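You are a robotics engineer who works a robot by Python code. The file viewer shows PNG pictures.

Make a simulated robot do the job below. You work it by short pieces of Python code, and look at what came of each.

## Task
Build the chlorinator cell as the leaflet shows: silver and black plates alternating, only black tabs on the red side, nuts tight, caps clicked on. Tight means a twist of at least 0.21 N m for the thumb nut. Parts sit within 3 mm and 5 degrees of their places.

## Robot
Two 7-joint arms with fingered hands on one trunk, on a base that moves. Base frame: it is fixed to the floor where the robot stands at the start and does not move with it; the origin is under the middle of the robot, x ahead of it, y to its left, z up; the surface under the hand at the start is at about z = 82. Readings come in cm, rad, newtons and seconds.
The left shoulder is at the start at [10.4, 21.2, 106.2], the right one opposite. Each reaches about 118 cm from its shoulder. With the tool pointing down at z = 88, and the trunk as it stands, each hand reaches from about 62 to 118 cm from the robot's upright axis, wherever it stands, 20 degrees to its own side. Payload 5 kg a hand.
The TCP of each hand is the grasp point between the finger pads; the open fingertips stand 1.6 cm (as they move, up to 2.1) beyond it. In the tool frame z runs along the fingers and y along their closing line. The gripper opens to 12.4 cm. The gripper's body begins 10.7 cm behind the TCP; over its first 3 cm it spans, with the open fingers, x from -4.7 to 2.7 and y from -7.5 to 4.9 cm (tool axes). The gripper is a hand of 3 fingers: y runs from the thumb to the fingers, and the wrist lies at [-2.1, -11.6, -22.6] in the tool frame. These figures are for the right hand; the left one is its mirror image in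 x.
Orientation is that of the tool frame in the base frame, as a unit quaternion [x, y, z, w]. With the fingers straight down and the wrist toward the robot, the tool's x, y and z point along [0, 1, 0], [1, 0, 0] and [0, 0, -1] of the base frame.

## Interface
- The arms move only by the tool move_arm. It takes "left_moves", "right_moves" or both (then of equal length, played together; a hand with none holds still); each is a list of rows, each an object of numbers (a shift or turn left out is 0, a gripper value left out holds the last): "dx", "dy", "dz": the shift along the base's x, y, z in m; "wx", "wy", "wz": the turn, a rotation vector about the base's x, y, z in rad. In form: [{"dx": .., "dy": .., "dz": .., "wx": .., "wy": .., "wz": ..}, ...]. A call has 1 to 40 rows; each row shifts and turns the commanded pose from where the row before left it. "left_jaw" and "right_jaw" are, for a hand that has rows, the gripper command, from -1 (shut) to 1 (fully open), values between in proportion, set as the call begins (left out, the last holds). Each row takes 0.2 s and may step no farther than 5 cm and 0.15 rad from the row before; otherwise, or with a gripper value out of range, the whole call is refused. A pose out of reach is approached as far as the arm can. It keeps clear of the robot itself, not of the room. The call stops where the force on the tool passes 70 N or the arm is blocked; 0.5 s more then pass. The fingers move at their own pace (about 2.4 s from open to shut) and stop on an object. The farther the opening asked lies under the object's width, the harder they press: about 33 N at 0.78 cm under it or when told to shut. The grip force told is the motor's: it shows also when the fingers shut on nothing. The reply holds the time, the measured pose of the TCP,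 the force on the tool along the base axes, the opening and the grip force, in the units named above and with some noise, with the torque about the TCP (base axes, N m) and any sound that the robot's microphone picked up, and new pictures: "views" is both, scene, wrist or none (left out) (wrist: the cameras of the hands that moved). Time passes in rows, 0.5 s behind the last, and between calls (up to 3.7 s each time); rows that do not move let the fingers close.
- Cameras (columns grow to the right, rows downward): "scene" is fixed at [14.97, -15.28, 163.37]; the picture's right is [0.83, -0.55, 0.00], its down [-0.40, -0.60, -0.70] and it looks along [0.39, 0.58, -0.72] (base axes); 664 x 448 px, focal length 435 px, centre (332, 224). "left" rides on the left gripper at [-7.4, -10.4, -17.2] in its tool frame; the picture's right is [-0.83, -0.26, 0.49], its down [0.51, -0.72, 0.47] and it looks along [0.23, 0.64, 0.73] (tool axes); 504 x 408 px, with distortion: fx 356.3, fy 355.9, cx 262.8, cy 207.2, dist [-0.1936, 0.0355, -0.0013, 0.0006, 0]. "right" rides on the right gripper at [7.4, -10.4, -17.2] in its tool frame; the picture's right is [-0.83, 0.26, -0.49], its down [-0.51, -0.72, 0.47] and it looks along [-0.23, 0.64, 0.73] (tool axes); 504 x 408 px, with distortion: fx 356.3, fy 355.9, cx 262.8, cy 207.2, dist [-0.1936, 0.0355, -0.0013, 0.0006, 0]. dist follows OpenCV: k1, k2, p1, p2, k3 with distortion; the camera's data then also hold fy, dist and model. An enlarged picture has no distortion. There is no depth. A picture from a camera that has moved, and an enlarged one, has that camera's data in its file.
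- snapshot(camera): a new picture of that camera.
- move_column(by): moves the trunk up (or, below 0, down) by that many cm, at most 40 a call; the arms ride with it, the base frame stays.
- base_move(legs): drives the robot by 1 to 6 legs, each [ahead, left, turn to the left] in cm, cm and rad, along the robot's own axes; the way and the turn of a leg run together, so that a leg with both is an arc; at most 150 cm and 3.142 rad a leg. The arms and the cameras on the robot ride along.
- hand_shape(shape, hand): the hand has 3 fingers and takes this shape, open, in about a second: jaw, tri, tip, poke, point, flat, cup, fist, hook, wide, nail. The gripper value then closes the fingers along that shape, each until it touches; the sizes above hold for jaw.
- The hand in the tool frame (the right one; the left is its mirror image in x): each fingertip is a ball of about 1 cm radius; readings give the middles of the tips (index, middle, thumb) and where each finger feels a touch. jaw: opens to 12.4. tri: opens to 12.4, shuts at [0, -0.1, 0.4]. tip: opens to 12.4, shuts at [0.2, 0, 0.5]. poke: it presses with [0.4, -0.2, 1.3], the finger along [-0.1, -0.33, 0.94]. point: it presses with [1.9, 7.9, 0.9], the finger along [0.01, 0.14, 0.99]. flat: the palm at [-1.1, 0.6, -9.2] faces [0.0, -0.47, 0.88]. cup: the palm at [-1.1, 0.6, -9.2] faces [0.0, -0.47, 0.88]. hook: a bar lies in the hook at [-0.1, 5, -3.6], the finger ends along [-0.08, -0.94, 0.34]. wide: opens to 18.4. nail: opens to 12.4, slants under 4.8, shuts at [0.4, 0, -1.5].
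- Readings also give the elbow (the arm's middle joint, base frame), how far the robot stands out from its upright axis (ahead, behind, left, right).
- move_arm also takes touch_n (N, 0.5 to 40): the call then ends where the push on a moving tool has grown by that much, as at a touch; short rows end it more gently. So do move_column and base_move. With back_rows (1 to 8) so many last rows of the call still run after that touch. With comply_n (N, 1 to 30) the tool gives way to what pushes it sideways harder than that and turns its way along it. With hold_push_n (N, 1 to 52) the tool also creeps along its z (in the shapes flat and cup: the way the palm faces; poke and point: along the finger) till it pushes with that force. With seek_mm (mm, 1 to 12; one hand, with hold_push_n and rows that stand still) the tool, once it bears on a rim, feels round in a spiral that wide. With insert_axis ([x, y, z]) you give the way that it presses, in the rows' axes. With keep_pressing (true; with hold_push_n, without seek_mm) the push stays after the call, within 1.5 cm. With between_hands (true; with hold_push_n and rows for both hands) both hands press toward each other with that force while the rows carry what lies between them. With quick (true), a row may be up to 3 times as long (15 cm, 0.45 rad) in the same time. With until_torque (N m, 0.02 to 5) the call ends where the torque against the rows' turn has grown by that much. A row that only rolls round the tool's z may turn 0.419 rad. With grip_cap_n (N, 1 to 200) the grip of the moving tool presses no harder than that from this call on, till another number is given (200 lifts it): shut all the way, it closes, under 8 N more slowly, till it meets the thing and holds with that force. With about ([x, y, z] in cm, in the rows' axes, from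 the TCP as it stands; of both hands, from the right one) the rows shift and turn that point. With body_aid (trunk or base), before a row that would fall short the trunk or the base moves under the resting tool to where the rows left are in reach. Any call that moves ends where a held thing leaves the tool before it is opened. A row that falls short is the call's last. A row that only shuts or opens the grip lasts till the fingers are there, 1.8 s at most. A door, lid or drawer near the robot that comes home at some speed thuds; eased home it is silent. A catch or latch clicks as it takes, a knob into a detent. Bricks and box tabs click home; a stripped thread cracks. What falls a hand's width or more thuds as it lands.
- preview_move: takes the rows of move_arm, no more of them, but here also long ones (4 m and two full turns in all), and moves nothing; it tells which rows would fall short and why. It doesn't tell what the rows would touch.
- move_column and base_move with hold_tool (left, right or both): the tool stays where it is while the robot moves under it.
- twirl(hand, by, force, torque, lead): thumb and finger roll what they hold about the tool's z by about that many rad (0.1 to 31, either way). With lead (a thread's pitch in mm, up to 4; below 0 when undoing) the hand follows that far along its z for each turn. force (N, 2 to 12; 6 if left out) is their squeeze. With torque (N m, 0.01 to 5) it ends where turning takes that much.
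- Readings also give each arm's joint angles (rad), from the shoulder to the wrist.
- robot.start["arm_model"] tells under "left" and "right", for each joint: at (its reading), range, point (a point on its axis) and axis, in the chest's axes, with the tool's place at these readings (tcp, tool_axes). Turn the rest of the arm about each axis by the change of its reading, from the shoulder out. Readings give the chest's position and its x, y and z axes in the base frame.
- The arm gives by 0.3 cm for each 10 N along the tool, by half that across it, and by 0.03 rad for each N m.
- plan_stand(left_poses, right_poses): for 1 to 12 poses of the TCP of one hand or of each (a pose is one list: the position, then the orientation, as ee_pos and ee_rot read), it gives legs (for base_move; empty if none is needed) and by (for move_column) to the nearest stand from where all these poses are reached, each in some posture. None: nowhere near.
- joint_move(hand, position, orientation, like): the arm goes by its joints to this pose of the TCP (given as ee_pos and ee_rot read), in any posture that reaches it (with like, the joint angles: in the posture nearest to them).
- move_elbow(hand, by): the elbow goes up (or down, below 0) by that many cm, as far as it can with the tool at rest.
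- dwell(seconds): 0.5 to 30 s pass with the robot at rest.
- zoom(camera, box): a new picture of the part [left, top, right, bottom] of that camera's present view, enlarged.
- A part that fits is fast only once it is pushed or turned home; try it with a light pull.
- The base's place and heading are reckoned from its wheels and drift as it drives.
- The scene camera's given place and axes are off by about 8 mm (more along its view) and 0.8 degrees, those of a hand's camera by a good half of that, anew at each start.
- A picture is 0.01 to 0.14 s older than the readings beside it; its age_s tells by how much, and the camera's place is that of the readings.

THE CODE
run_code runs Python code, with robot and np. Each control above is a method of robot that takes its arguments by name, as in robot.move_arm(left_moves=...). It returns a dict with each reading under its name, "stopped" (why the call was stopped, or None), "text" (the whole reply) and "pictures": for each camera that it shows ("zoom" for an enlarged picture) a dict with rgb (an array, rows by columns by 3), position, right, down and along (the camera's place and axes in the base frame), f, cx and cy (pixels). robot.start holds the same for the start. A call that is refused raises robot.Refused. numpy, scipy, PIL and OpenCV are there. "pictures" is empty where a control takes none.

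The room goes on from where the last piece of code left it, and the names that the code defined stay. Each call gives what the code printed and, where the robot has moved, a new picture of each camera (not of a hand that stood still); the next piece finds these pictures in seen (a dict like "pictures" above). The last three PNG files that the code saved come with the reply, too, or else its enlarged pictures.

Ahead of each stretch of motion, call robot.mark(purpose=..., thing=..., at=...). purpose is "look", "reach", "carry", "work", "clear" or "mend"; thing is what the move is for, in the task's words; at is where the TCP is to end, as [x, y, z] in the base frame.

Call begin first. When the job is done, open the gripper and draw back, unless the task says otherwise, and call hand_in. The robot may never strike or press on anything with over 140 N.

Request:
begin()

```text
The code runs in /workdir/runs/start0.
t: 0.0
left_ee_pos: [44.54, 59.09, 113.07]
left_ee_rot: [0.708, 0.706, 0.0, 0.0]
left_contact_force: [0.2, 0.0, -0.7]
left_torque: [-0.03, -0.01, -0.02]
left_opening: 12.36
left_finger_force: 0.1
left_shape: jaw
left_fingertips: [[-0.87, 7.07, 0.39], [1.61, 7.09, 0.5], [-0.02, -7.17, 0.17]]
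left_joint angles: [0.464, 1.337, 1.192, 2.032, 1.581, -1.946, 0.262]
left_elbow: [10.15, 68.46, 98.26]
right_ee_pos: [67.74, 12.09, 109.82]
right_ee_rot: [0.707, 0.707, 0.0, 0.001]
right_contact_force: [0.5, 0.6, -0.2]
right_torque: [-0.01, -0.02, 0.0]
right_opening: 12.38
right_finger_force: 0.1
right_shape: jaw
right_fingertips: [[0.93, 7.1, 0.41], [-1.63, 7.15, 0.46], [-0.03, -7.27, 0.21]]
right_joint angles: [2.306, 0.236, -1.075, 1.852, 1.091, -2.011, 1.367]
right_elbow: [57.35, -29.18, 111.86]
trunk travel left (down, up): [-25.0, 31.3]
robot x, y, heading: [-0.19, 0.18, -0.001]
stands out: [77.2, 30.0, 75.9, 37.3]
chest position: [8.79, 0.02, 107.4]
chest axes: [[0.7946, 0.0, -0.6072], [0.0, 1.0, 0.0], [0.6072, 0.0, 0.7946]]
at 0 s; pictures: scene, right, left
```

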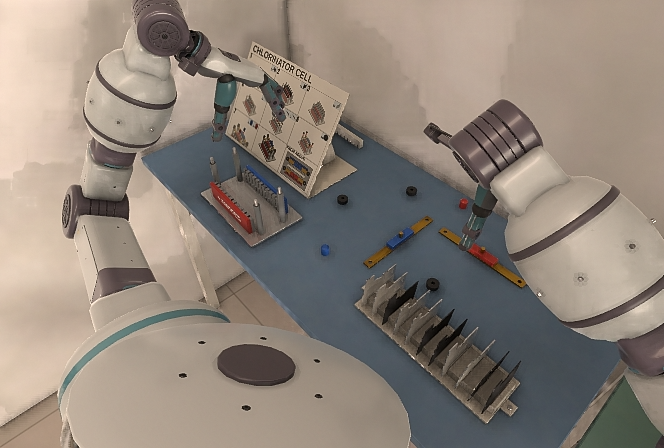

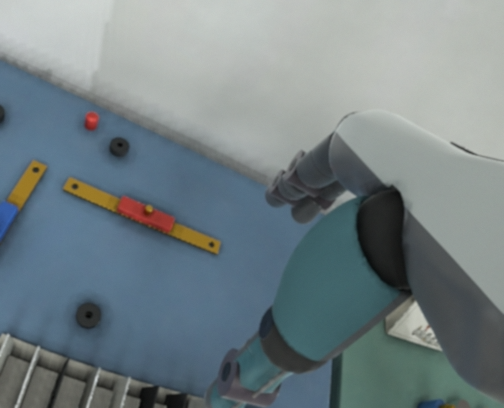

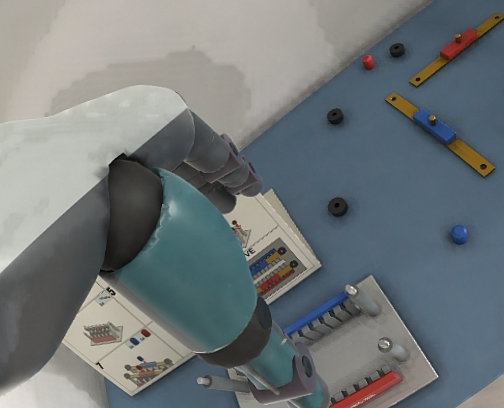

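```python
from PIL import Image
import cv2, json
def save(p,name): Image.fromarray(p['rgb']).save(name)
def Z(cam,box,name=None):
    r=robot.zoom(camera=cam,box=box); p=r['pictures']['zoom']
    if name: save(p,name)
    return p
z1=Z('scene',[220,35,360,200],'a.png')
z2=Z('scene',[190,140,320,255],'b.png')
z3=Z('scene',[345,255,530,430],'c.png')
print({k:(v if k!='rgb' else v.shape) for k,v in z1.items()})
print({k:(v if k!='rgb' else v.shape) for k,v in robot.start['pictures']['scene'].items()})
print(robot.start.keys())
print(robot.start['arm_model'])
```

```text
{'position': array([ 14.97, -15.28, 163.37]), 'right': array([ 0.8322, -0.5545,  0.    ]), 'down': array([-0.3975, -0.5966, -0.6972]), 'along': array([ 0.3866,  0.5802, -0.7169]), 'f': 1180.3, 'cx': 446.0, 'cy': 513.2, 'age_s': 0.082, 'rgb': (448, 664, 3)}
{'position': array([ 14.97, -15.28, 163.37]), 'right': array([ 0.8322, -0.5545,  0.    ]), 'down': array([-0.3975, -0.5966, -0.6972]), 'along': array([ 0.3866,  0.5802, -0.7169]), 'f': 434.7, 'cx': 332.0, 'cy': 224.0, 'age_s': 0.082, 'rgb': (448, 664, 3)}
dict_keys(['stopped', 'text', 't', 'left_ee_pos', 'left_ee_rot', 'left_contact_force', 'left_torque', 'left_opening', 'left_finger_force', 'left_shape', 'left_fingertips', 'left_joint angles', 'left_elbow', 'right_ee_pos', 'right_ee_rot', 'right_contact_force', 'right_torque', 'right_opening', 'right_finger_force', 'right_shape', 'right_fingertips', 'right_joint angles', 'right_elbow', 'trunk travel left (down, up)', 'robot x, y, heading', 'stands out', 'chest position', 'chest axes', 'pictures', 'arm_model'])
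{'left': {'at': [0.46391, 1.33745, 1.19136, 2.03226, 1.58057, -1.94657, 0.26197], 'range': [[-1.15192, 2.96706], [-0.40143, 2.56563], [-2.56563, 2.56563], [0.03491, 2.51327], [-2.86234, 2.86234], [-2.00713, 2.00713], [-3.00197, 3.00197]], 'point': [[2.0, 12.8, 0.0], [2.0, 21.17, 0.0], [3.48, 35.14, -2.97], [6.69, 68.49, -6.39], [5.32, 68.56, 8.12], [1.97, 61.32, 37.07], [7.27, 61.32, 35.59]], 'axis': [[0.0, -1.0, 0.0], [0.8943, 0.0, 0.4475], [-0.1035, -0.9729, 0.2067], [0.9919, -0.0856, 0.0935], [0.1116, 0.2409, -0.9641], [-0.0697, -0.9659, -0.2494], [-0.9631, 0.0, 0.2692]], 'slides': [False, False, False, False, False, False, False], 'tcp': [24.86, 59.19, 26.19], 'tool_axes': [[0.0, 1.0, 0.0], [0.7946, 0.0, 0.6072], [0.6072, 0.0, -0.7946]]}, 'right': {'at': [2.3061, 0.23614, -1.07425, 1.85145, 1.09118, -2.00992, 1.36642], 'range': [[-1.15192, 2.96706], [-0.40143, 2.56563], [-2.56563, 2.56563], [0.03491, 2.51327], [-2.86234, 2.86234], [-2.00713, 2.00713], [-3.00197, 3.00197]], 'point': [[2.0, -12.79, 0.0], [2.0, -21.17, 0.0], [12.35, -24.53, 9.36], [35.9, -29.29, 32.96], [33.13, -16.73, 39.82], [22.31, 9.89, 48.57], [27.61, 9.89, 47.09]], 'axis': [[0.0, -1.0, 0.0], [0.6708, 0.0, -0.7417], [0.7211, -0.2339, 0.6522], [-0.6724, -0.4631, 0.5774], [-0.3602, 0.8862, 0.2913], [0.2634, -0.203, 0.9431], [0.9631, 0.0001, -0.269]], 'slides': [False, False, False, False, False, False, False], 'tcp': [45.21, 12.02, 37.68], 'tool_axes': [[-0.0001, 1.0, 0.0], [0.7945, 0.0001, 0.6073], [0.6073, 0.0001, -0.7945]]}}
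at 0 s; pictures: a.png, b.png, c.png
```

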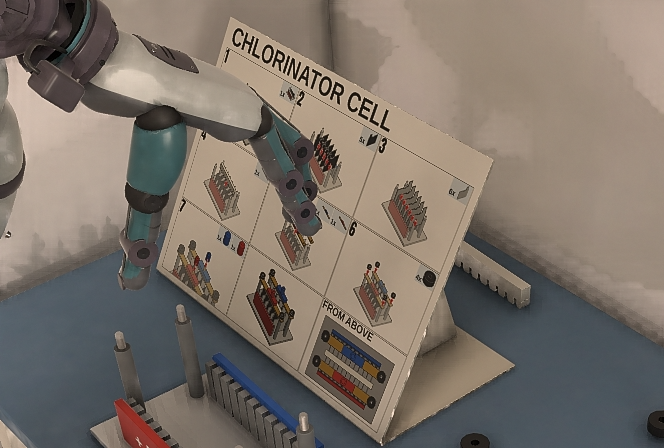

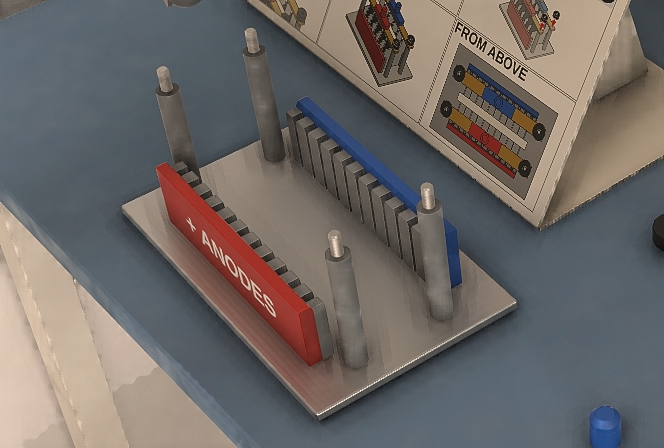

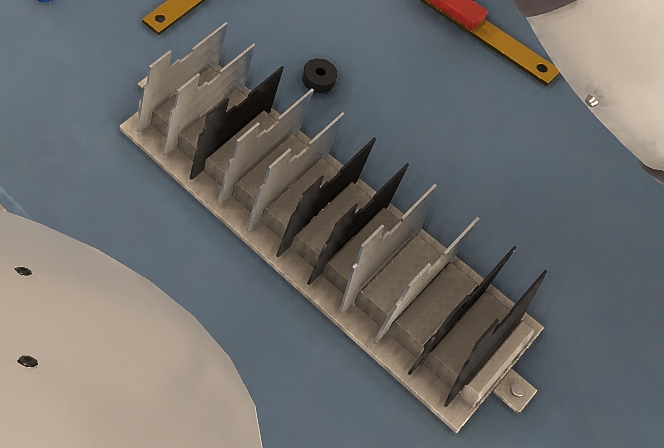

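```python
z1=Z('scene',[275,70,345,135],'a.png')
z2=Z('scene',[222,95,292,170],'b.png')
z3=Z('scene',[270,125,335,195],'c.png')
```

```text
at 0 s; pictures: a.png, b.png, c.png
```

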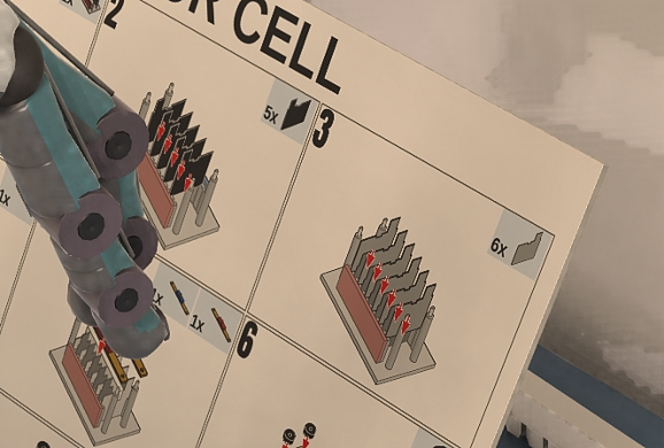

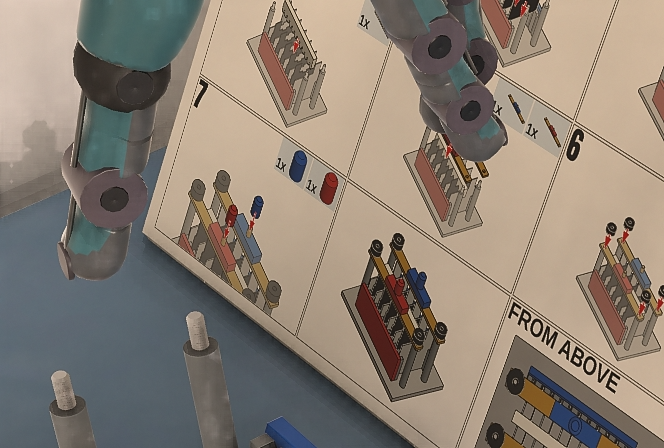

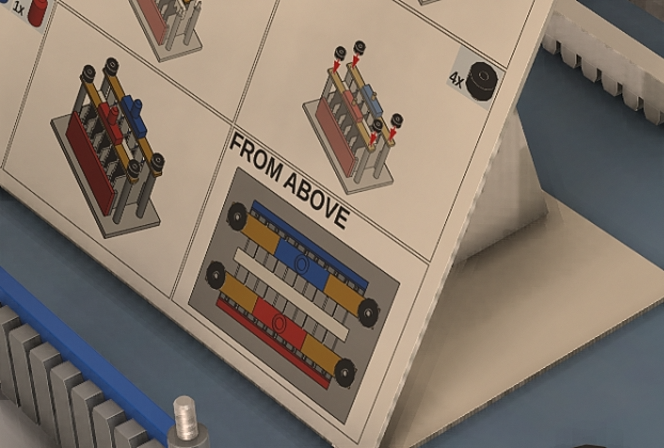

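```python
z1=Z('left',[50,270,200,408],'a.png')
z2=Z('left',[210,180,340,310],'b.png')
z3=Z('left',[260,260,450,408],'c.png')
```

```text
at 0 s; pictures: a.png, b.png, c.png
```

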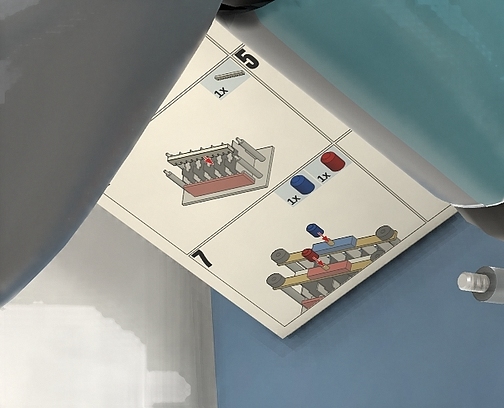

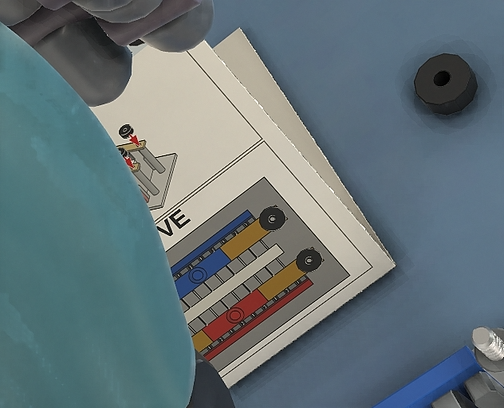

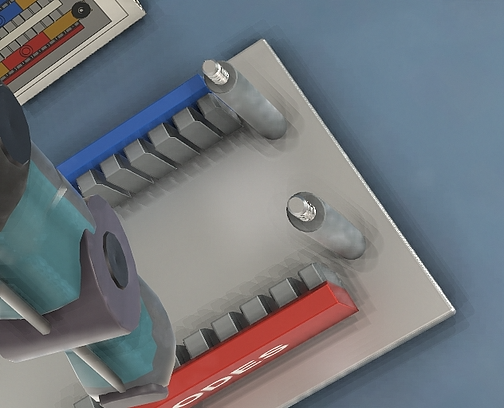

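```python
z1=Z('scene',[315,105,385,185],'a.png')
z2=Z('scene',[350,190,460,275],'b.png')
z3=Z('scene',[430,185,540,295],'c.png')
```

```text
at 0 s; pictures: a.png, b.png, c.png
```

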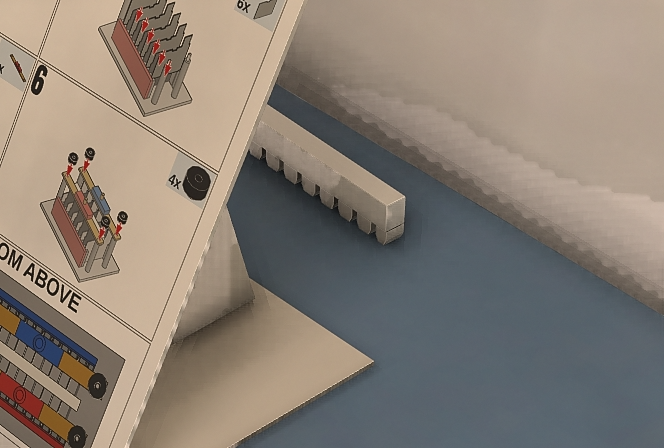

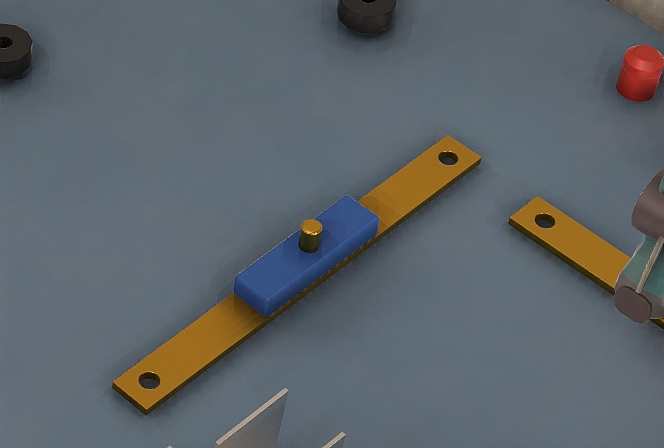

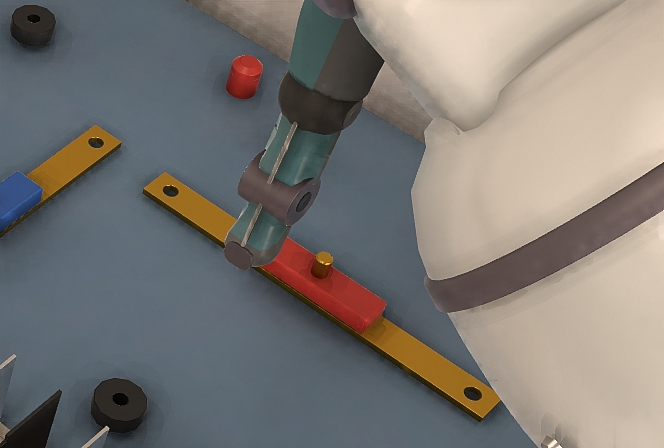

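```python
z1=Z('scene',[350,260,460,340],'a.png')
z2=Z('scene',[420,330,530,425],'b.png')
z3=Z('right',[0,290,230,408],'c.png')
```

```text
at 0 s; pictures: a.png, b.png, c.png
```

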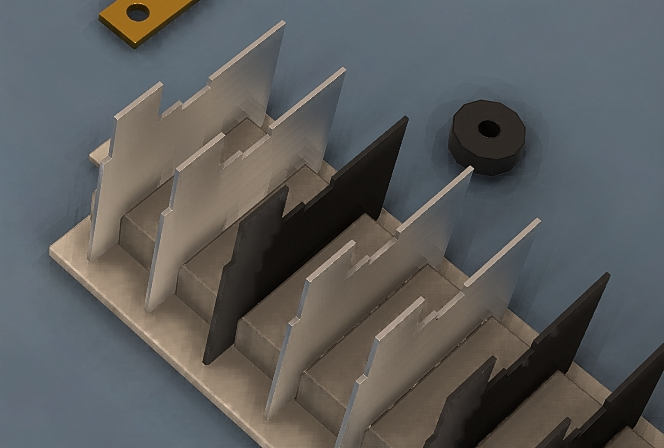

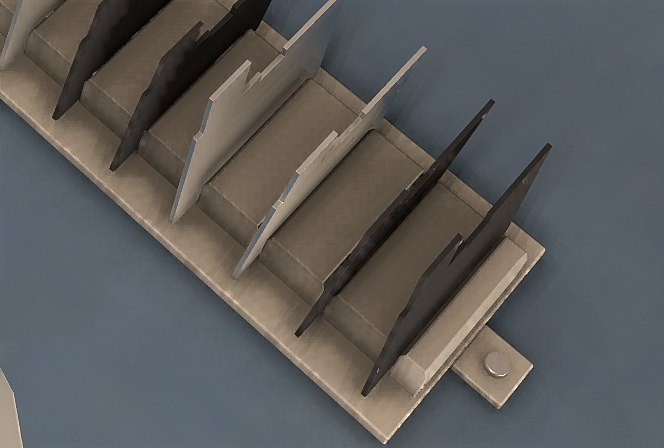

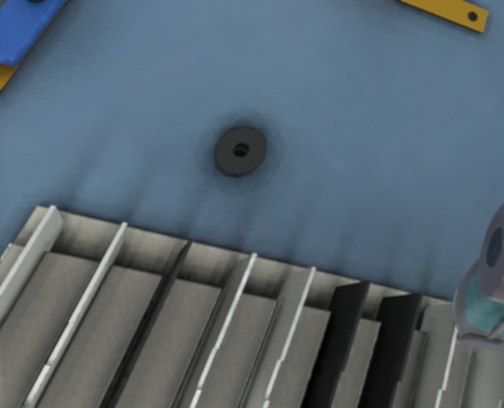

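```python
from scipy.spatial.transform import Rotation as Rot
from scipy.optimize import least_squares
np.set_printoptions(precision=3,suppress=True,linewidth=150)
def ray(p,u,v):
    if 'dist' in p and p['dist'] is not None:
        K=np.array([[p['f'],0,p['cx']],[0,p.get('fy',p['f']),p['cy']],[0,0,1.]])
        xy=cv2.undistortPoints(np.array([[[u,v]]],float),K,np.array(p['dist'],float))[0,0]
    else:
        xy=np.array([(u-p['cx'])/p['f'],(v-p['cy'])/p['f']])
    d=np.array(p['right'])*xy[0]+np.array(p['down'])*xy[1]+np.array(p['along'])
    return np.array(p['position'],float),d/np.linalg.norm(d)
def onz(p,u,v,z):
    o,d=ray(p,u,v); return o+d*(z-o[2])/d[2]
def proj(p,X):
    X=np.atleast_2d(np.array(X,float))-np.array(p['position'])
    c=np.stack([X@np.array(p['right']),X@np.array(p['down']),X@np.array(p['along'])],1)
    x=c[:,0]/c[:,2];y=c[:,1]/c[:,2]
    if 'dist' in p and p['dist'] is not None:
        k1,k2,p1,p2,k3=p['dist']; r2=x*x+y*y; s=1+k1*r2+k2*r2*r2+k3*r2**3
        x,y=x*s+2*p1*x*y+p2*(r2+2*x*x),y*s+p1*(r2+2*y*y)+2*p2*x*y
    return np.stack([p['f']*x+p['cx'],p.get('fy',p['f'])*y+p['cy']],1)
def tri(obs):
    A=np.zeros((3,3));b=np.zeros(3)
    for p,u,v in obs:
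        o,d=ray(p,u,v);M=np.eye(3)-np.outer(d,d);A+=M;b+=M@o
    X=np.linalg.solve(A,b)
    return X,[float(np.linalg.norm(np.cross(X-ray(p,u,v)[0],ray(p,u,v)[1]))) for p,u,v in obs]
S0=robot.start['pictures']
print({k:(v if k!='rgb' else v.shape) for k,v in S0['left'].items()})
# mosaics of leaflet
def mosaic(cam,box,k=6,tw=110,th=74):
    # pinhole mosaics for scene
    l,t,r,b=box
    W,H=(r-l)*k,(b-t)*k
    out=np.zeros((H,W,3),np.uint8)
    P=dict(S0['scene']);P['f']=S0['scene']['f']*k;P['cx']=(332-l)*k;P['cy']=(224-t)*k
    for y in range(t,b,th-6):
        for x in range(l,r,tw-6):
            x0=min(x,664-tw);y0=min(y,448-th)
            z=Z(cam,[x0,y0,x0+tw,y0+th])
            s=P['f']/z['f']
            M=np.array([[s,0,P['cx']-s*z['cx']],[0,s,P['cy']-s*z['cy']]])
            w=cv2.warpAffine(z['rgb'],M,(W,H),flags=cv2.INTER_CUBIC)
            m=cv2.warpAffine(np.ones(z['rgb'].shape[:2],np.uint8),M,(W,H),flags=cv2.INTER_NEAREST)
            m=cv2.erode(m,np.ones((5,5)))>0
            out[m]=w[m]
    P['rgb']=out
    return P
ML=mosaic('scene',[220,38,356,200])
save(ML,'a.png')
src=np.float32([[ (250.0-220)*6,(41-38)*6],[(349.5-220)*6,(93-38)*6],[(308.5-220)*6,(198-38)*6],[(225-220)*6,(134.5-38)*6]])
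H=cv2.getPerspectiveTransform(src,np.float32([[0,0],[1200,0],[1200,1200],[0,1200]]))
Image.fromarray(cv2.warpPerspective(ML['rgb'],H,(1200,1200),flags=cv2.INTER_CUBIC)).save('b.png')
```

```text
{'position': array([ 34.17,  51.94, 130.28]), 'right': array([-0.262, -0.83 , -0.493]), 'down': array([-0.721,  0.508, -0.472]), 'along': array([ 0.641,  0.232, -0.731]), 'f': 356.3, 'cx': 262.8, 'cy': 207.2, 'fy': 355.9, 'dist': array([-0.194,  0.035, -0.001,  0.001,  0.   ]), 'model': 'radial', 'age_s': 0.077, 'rgb': (408, 504, 3)}
at 0 s; pictures: a.png, b.png
```

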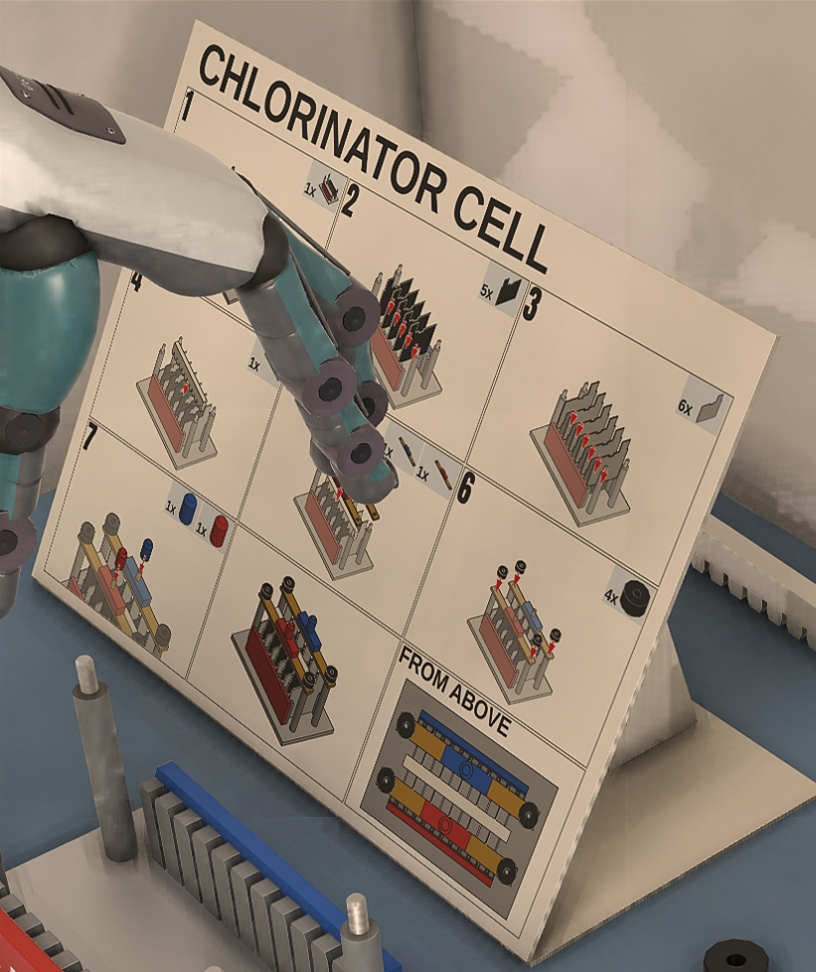

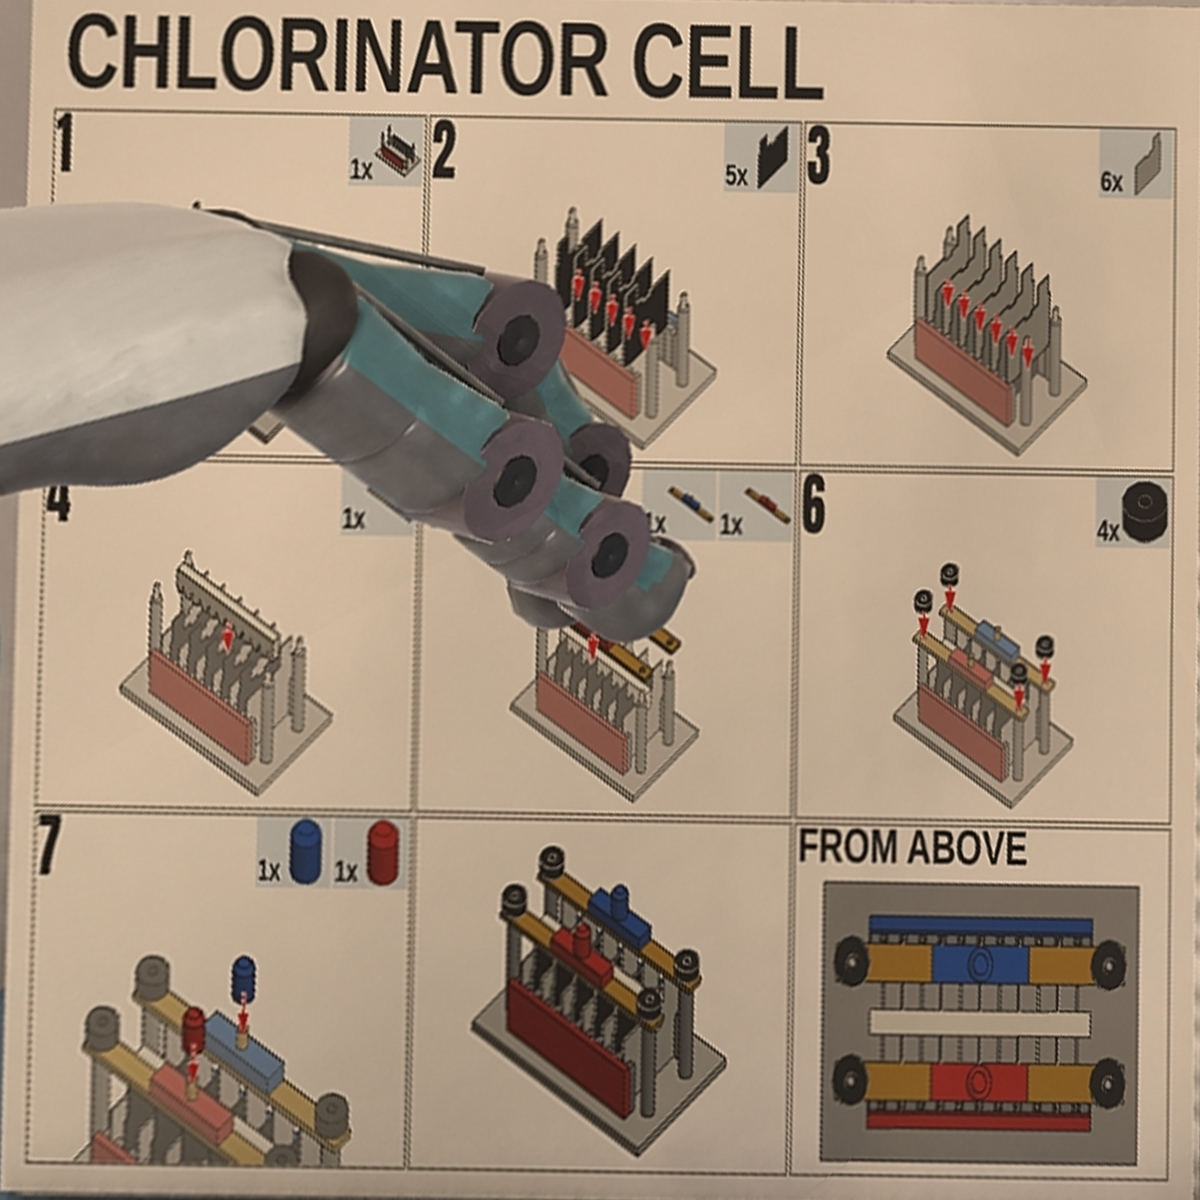

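```python
MB=mosaic('scene',[196,140,310,252]); save(MB,'a.png')
MR=mosaic('scene',[350,258,526,428]); save(MR,'b.png')
MP=mosaic('scene',[312,176,534,298],k=5); save(MP,'c.png')
```

```text
at 0 s; pictures: a.png, b.png, c.png
```

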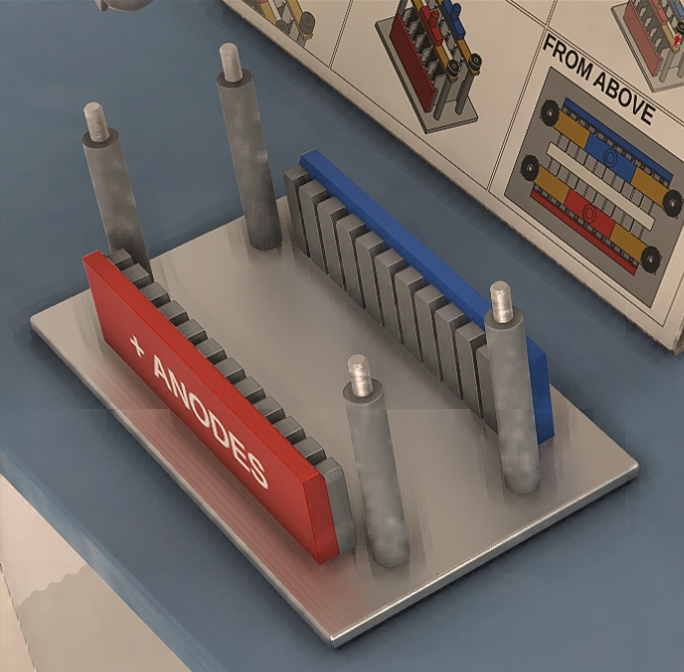

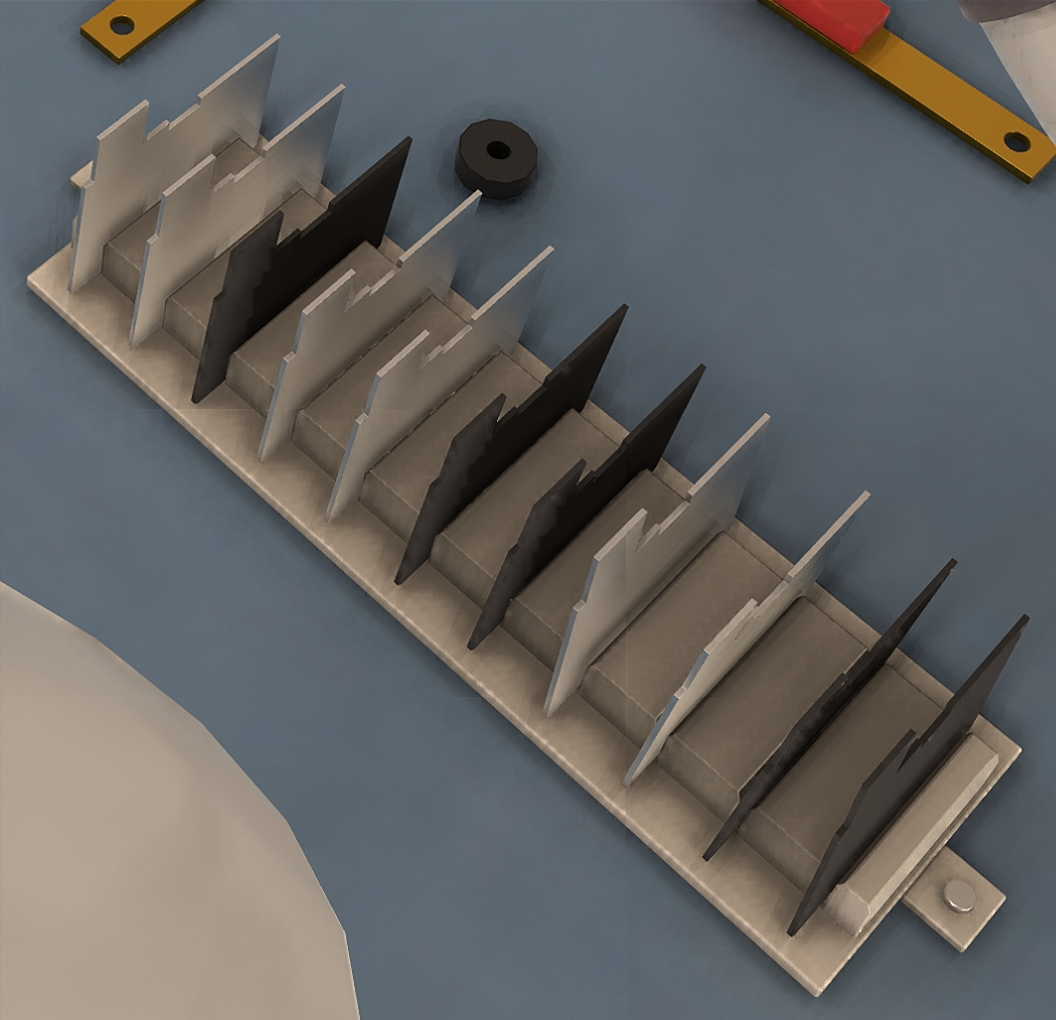

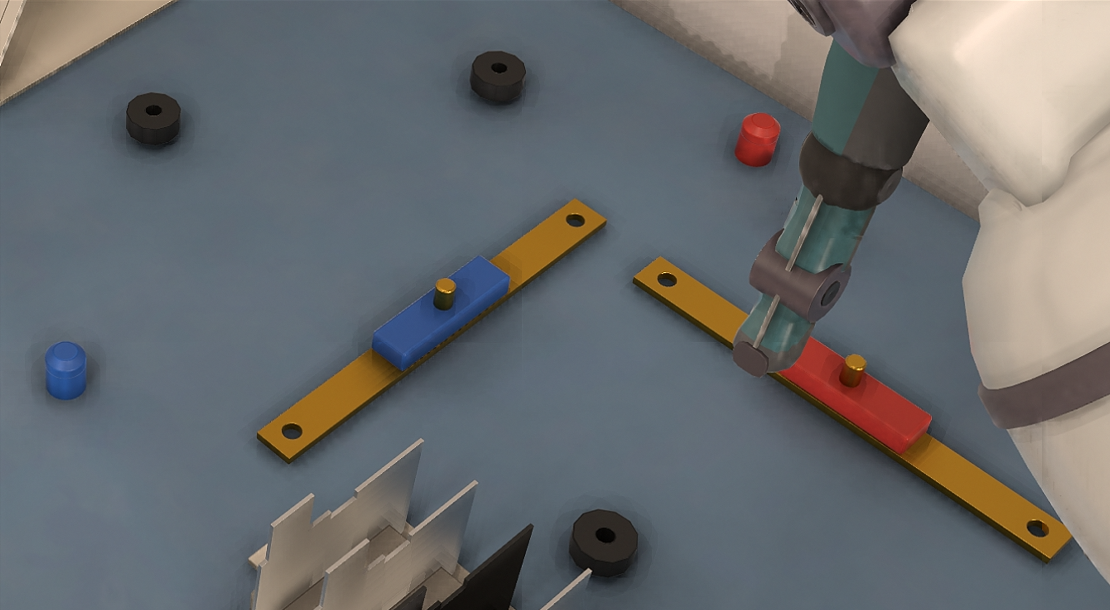

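```python
L1=Z('left',[340,0,504,130],'a.png')
L2=Z('left',[310,90,504,250],'b.png')
R1=Z('right',[0,90,235,270],'c.png')
for P,pts,z in [(MB,[(30,318),(334,642),(638,465)],82.6),(MR,[(27,278),(818,992),(1022,750)],82.6),(MP,[(292,431),(575,220),(667,280),(1037,528)],82.4)]:
    q=np.array([onz(P,u,v,z) for u,v in pts]);print(q,np.linalg.norm(np.diff(q,axis=0),axis=1))
```

```text
[[34.843 80.34  82.6  ]
 [37.662 54.487 82.6  ]
 [53.356 56.4   82.6  ]] [26.006 15.809]
[[48.989 26.86  82.6  ]
 [53.912 -6.728 82.6  ]
 [64.978 -5.162 82.6  ]] [33.946 11.176]
[[59.211 34.539 82.4  ]
 [80.172 37.657 82.4  ]
 [81.144 31.83  82.4  ]
 [84.275 10.944 82.4  ]] [21.192  5.908 21.119]
at 0 s; pictures: a.png, b.png, c.png
```

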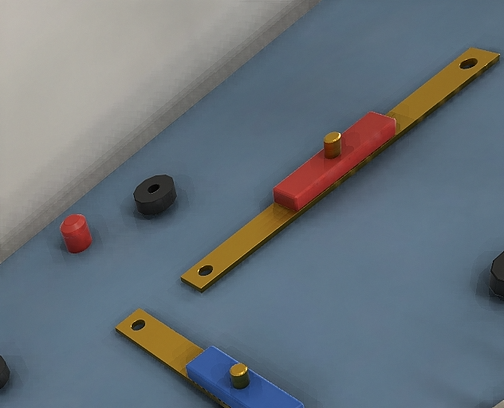

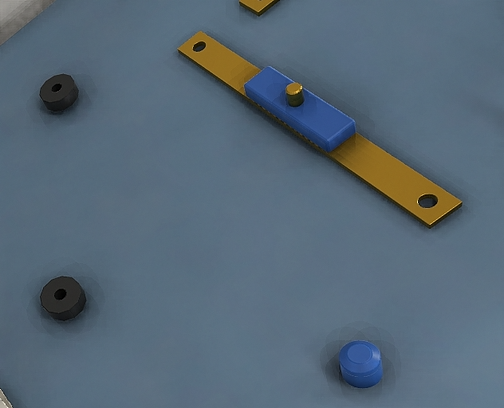

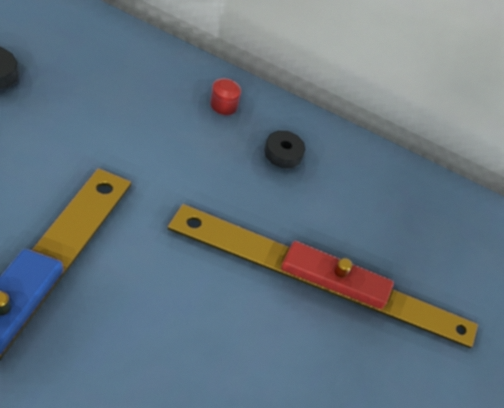

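```python
L3=Z('left',[260,260,450,408])
R2=Z('right',[0,290,230,408])
pts={
'bh_near':[(MP,292,431),(L2,427.5,201)],
'bh_far':[(MP,575,220),(L2,199,46),(L1,138,325),(R1,104.5,188)],
'rh_l':[(MP,667,280),(L1,205,270.5),(R1,194,222.5)],
'rh_r':[(MP,1037,528),(L1,468.5,63.5),(R1,461,329.5)],
'rstud':[(MP,855,362),(L1,333,138),(R1,345,264)],
'bstud':[(MP,445,286),(L1,239,370),(L2,294,89)],
'nutA':[(MP,153.5,110),(L2,60,294)],
'nutB':[(MP,499,68),(L2,57,87.5)],
'nutC':[(L1,154,188),(R1,286.5,145)],
'nutD':[(MP,605.5,535.5),(R2,240.5,150)],
'bcap':[(MP,65,352),(L2,360,354)],
'rcap':[(MP,762,122),(L1,75,222),(R1,227,87)],
'post_nr':[(MB,358,360),(L3,299,204)],
'post_fr':[(MB,500,287),(L3,211,68)],
'base_nr':[(MB,334,641),(L3,454,311)],
'base_fr':[(MB,638,465),(L3,264,39)],
}
for k,o in pts.items():
    X,e=tri(o);print(k,X,np.round(e,2))
```

```text
bh_near [59.242 33.985 83.594] [0.6 0.6]
bh_far [80.067 36.965 83.85 ] [0.83 0.41 0.39 0.23]
rh_l [80.94  31.283 83.745] [0.69 0.56 0.17]
rh_r [83.915 10.847 83.849] [0.71 0.62 0.29]
rstud [82.296 21.068 86.442] [0.65 0.52 0.15]
bstud [69.588 35.538 86.434] [0.79 0.4  0.39]
nutA [65.625 54.915 85.048] [0.57 0.57]
nutB [83.091 47.204 85.232] [0.55 0.55]
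nutC [90.075 29.767 85.426] [0.3 0.3]
nutD [67.381 21.229 82.884] [0.3 0.3]
bcap [52.133 42.66  85.445] [0.59 0.59]
rcap [91.236 35.576 85.807] [0.5  0.47 0.18]
post_nr [42.046 56.543 94.824] [0.54 0.54]
post_fr [48.627 57.256 94.964] [0.5 0.5]
base_nr [38.006 53.88  83.269] [0.51 0.51]
base_fr [53.357 55.403 83.908] [0.56 0.56]
at 0 s; pictures: 042_zoom.png, 043_zoom.png
```

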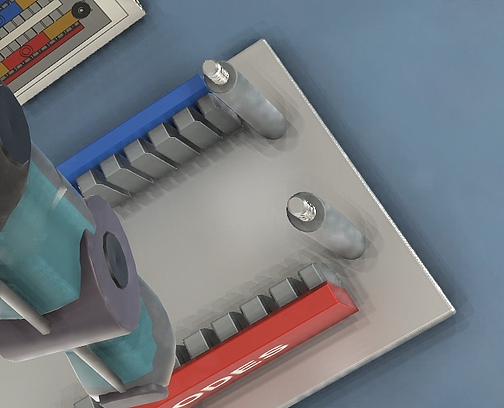

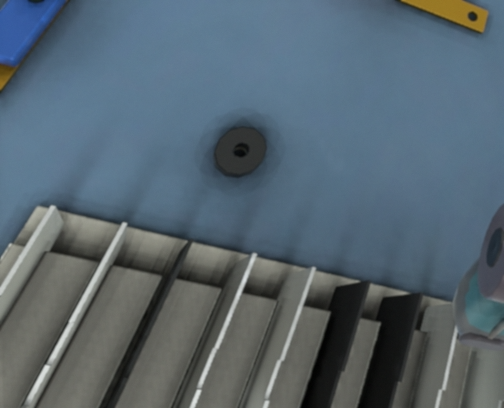

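```python
def onplane(p,u,v,P0,n):
    o,d=ray(p,u,v);return o+d*((P0-o)@n)/(d@n)
zb=83.3
a=np.radians(8.3);ex=np.array([np.cos(a),np.sin(a),0]);ey=np.array([-np.sin(a),np.cos(a),0])
P0=onz(MR,71,292,zb);print(P0)
for uv in [(84,184),(95,181),(99,139),(148,103),(146,137),(167,124),(169,129),(200,105),(199,96),(279,38)]:
    X=onplane(MR,*uv,P0,ey)-P0;print(uv,round(X@ex,2),round(X[2],2))
bots=[(71,292),(133,346),(196,404),(262,461),(330,521),(400,585),(472,650),(547,716),(627,786),(708,860),(792,936)]
B=np.array([onz(MR,u,v,zb) for u,v in bots]);print(B, np.diff(B@ey))
tops=[(279,37),(343,87),(409,138),(480,192),(552,248),(626,305),(703,366),(768,415),(868,493),(954,561),(1027,617)]
for b,(u,v) in zip(B,tops):
    X=onplane(MR,u,v,b,ey)-b;print(round(X@ex,2),round(X[2],2))
print('cell')
zb=83.3
q=np.array([onz(MB,u,v,zb) for u,v in [(30,317),(334,640),(638,465)]]);print(q,np.linalg.norm(np.diff(q,axis=0),axis=1),np.degrees(np.arctan2(*(q[2]-q[1])[[1,0]])),np.degrees(np.arctan2(*(q[0]-q[1])[[1,0]])))
a=np.radians(6.5);ex=np.array([np.cos(a),np.sin(a),0]);ey=np.array([-np.sin(a),np.cos(a),0])
C=(q[0]+q[2])/2;print(C)
def loc(X): return np.array([(X-C)@ex,(X-C)@ey,X[2]-C[2]])
rb=onz(MB,321,564,zb);print('red bottom',loc(rb), loc(onz(MB,337,555,zb)),loc(onz(MB,355,545,zb)),loc(onz(MB,554,435,zb)),loc(onz(MB,539,444,zb)))
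print('red top',loc(onplane(MB,304,481,rb,ex)),loc(onplane(MB,83,259,rb,ex)),loc(onplane(MB,105,342,rb,ex)))
pb=onz(MB,391,555,zb);print('post',loc(pb),loc(onplane(MB,363,391,pb,ey)),loc(onplane(MB,358,360,pb,ey)))
pb=onz(MB,522,482,zb);print('post',loc(pb),loc(onplane(MB,504,318,pb,ey)),loc(onplane(MB,500,287,pb,ey)))
pb=onz(MB,264,240,zb);print('post',loc(pb),loc(onplane(MB,234,77,pb,ey)),loc(onplane(MB,229,48,pb,ey)))
print('leaflet',onz(ML,528,965,82.7),onz(ML,33,578,82.7))
p0=onz(ML,528,965,82.7);p1=onz(ML,33,578,82.7);n=(p1-p0)/np.linalg.norm(p1-p0)
print(onplane(ML,778,337,p0,n),onplane(ML,195,20,p1,n))
print('comb end',onz(S0['scene'],359,147,82.7))
```

```text
[49.668 25.127 83.3  ]
(84, 184) 0.18 6.44
(95, 181) 0.75 6.09
(99, 139) 0.75 8.5
(148, 103) 3.14 8.41
(146, 137) 3.25 6.38
(167, 124) 4.33 6.17
(169, 129) 4.47 5.74
(200, 105) 6.07 5.74
(199, 96) 5.94 6.37
(279, 38) 10.18 6.11
[[49.668 25.127 83.3  ]
 [50.159 22.085 83.3  ]
 [50.564 18.999 83.3  ]
 [51.065 15.993 83.3  ]
 [51.533 12.964 83.3  ]
 [51.945  9.896 83.3  ]
 [52.372  6.877 83.3  ]
 [52.84   3.889 83.3  ]
 [53.33   0.83  83.3  ]
 [53.737 -2.219 83.3  ]
 [54.159 -5.24  83.3  ]] [-3.081 -3.112 -3.047 -3.064 -3.096 -3.049 -3.024 -3.098 -3.076 -3.051]
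10.17 6.18
10.1 6.22
10.02 6.41
10.15 6.2
10.2 6.09
10.17 6.22
10.31 5.97
8.39 8.81
10.77 5.26
11.11 4.76
5.7 12.76
cell
[[34.697 79.577 83.3  ]
 [37.514 53.98  83.3  ]
 [53.023 55.778 83.3  ]] [25.751 15.613] 6.612725514736617 96.27982229624193
[43.86  67.678 83.3  ]
red bottom [-5.962 -8.959  0.   ] [-5.167 -8.955  0.   ] [-4.271 -8.956  0.   ] [ 6.072 -8.995  0.   ] [ 5.236 -9.028  0.   ]
red top [-5.962 -8.921  4.912] [-5.962  9.166  4.91 ] [-5.962  9.15  -0.029]
post [ -3.433 -10.419   0.   ] [ -3.432 -10.419   9.463] [ -3.419 -10.419  11.114]
post [  3.298 -10.455   0.   ] [  3.337 -10.455   9.44 ] [  3.316 -10.455  11.114]
post [ 3.393 10.623  0.   ] [ 3.494 10.623  9.457] [ 3.527 10.623 11.025]
leaflet [58.334 61.672 82.7  ] [ 52.231 102.837  82.7  ]
[ 72.937  63.837 108.68 ] [ 66.756 104.99  108.682]
comb end [84.125 73.279 82.7  ]
at 0 s; pictures: none, as the robot has not moved
```

```python
AM=robot.start['arm_model']
def fk(hand,q,chest=None,full=False):
    m=AM[hand];T=np.eye(4);pts=[];axs=[]
    for i in range(7):
        a=np.array(m['axis'][i]);a=a/np.linalg.norm(a);p=np.array(m['point'][i])
        pts.append(T[:3,:3]@p+T[:3,3]);axs.append(T[:3,:3]@a)
        R=Rot.from_rotvec(a*(q[i]-m['at'][i])).as_matrix()
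        M=np.eye(4);M[:3,:3]=R;M[:3,3]=p-R@p;T=T@M
    P=T[:3,:3]@np.array(m['tcp'])+T[:3,3];R=T[:3,:3]@np.array(m['tool_axes']).T
    cp,cR=chest
    if full: return cp+cR@P,cR@R,np.array(pts)@cR.T+cp,np.array(axs)@cR.T
    return cp+cR@P,cR@R
def chest_of(r): return np.array(r['chest position']),np.array(r['chest axes']).T
CH0=chest_of(robot.start)
print(fk('left',robot.start['left_joint angles'],CH0,True))
RD=np.array([[0,1,0],[1,0,0],[0,0,-1.]]).T
def Ryaw(deg): return Rot.from_euler('z',deg,degrees=True).as_matrix()@RD
def pose(p,yaw): return list(map(float,p))+list(map(float,Rot.from_matrix(Ryaw(yaw)).as_quat()))
def ps(**k):
    r=robot.plan_stand(**k);return r['text']
A=[pose([51.5,25.5,91],-82),pose([55,1,91],-82),pose([55,1,104],-82),pose([47,60,91],96),pose([46,76,91],96),pose([47,60,104],96)]
print(ps(left_poses=A))
Bk=[pose([52.5,19,91],98),pose([56,-5,91],98),pose([56,-5,104],98),pose([52.5,19,104],98)]
print(ps(left_poses=Bk))
print(ps(left_poses=A+Bk))
Bk2=[pose([56,-5,91],-82),pose([56,-5,104],-82),pose([41,61,91],-84),pose([40,74,91],-84),pose([40,74,104],-84)]
print(ps(left_poses=Bk2))
print(ps(left_poses=A+Bk2))
print(ps(right_poses=Bk+[pose([41,61,91],96),pose([40,74,91],96),pose([40,74,104],96)]))
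```

```text
(array([ 44.443,  59.216, 113.131]), array([[ 0.   ,  1.   ,  0.001],
       [ 1.   , -0.   , -0.001],
       [-0.001,  0.001, -1.   ]]), array([[ 10.379,  12.82 , 106.186],
       [ 10.379,  21.19 , 106.186],
       [  9.751,  35.159, 102.921],
       [ 10.221,  68.507,  98.241],
       [ 17.934,  68.587, 110.607],
       [ 32.836,  61.369, 135.66 ],
       [ 36.154,  61.364, 131.27 ]]), array([[ 0.   , -1.   ,  0.   ],
       [ 0.982,  0.   , -0.187],
       [ 0.043, -0.973,  0.228],
       [ 0.845, -0.086, -0.527],
       [-0.496,  0.24 , -0.834],
       [-0.207, -0.966, -0.155],
       [-0.603,  0.001,  0.798]]))
legs: [[7.5, 0.0, 0.0]]
by: 0.0
legs: []
by: 20.0
legs: []
by: 20.0
legs: []
by: 20.0
legs: []
by: 20.0
legs: [[0.0, 22.5, 0.0]]
by: 0.0
at 0 s; pictures: scene
```

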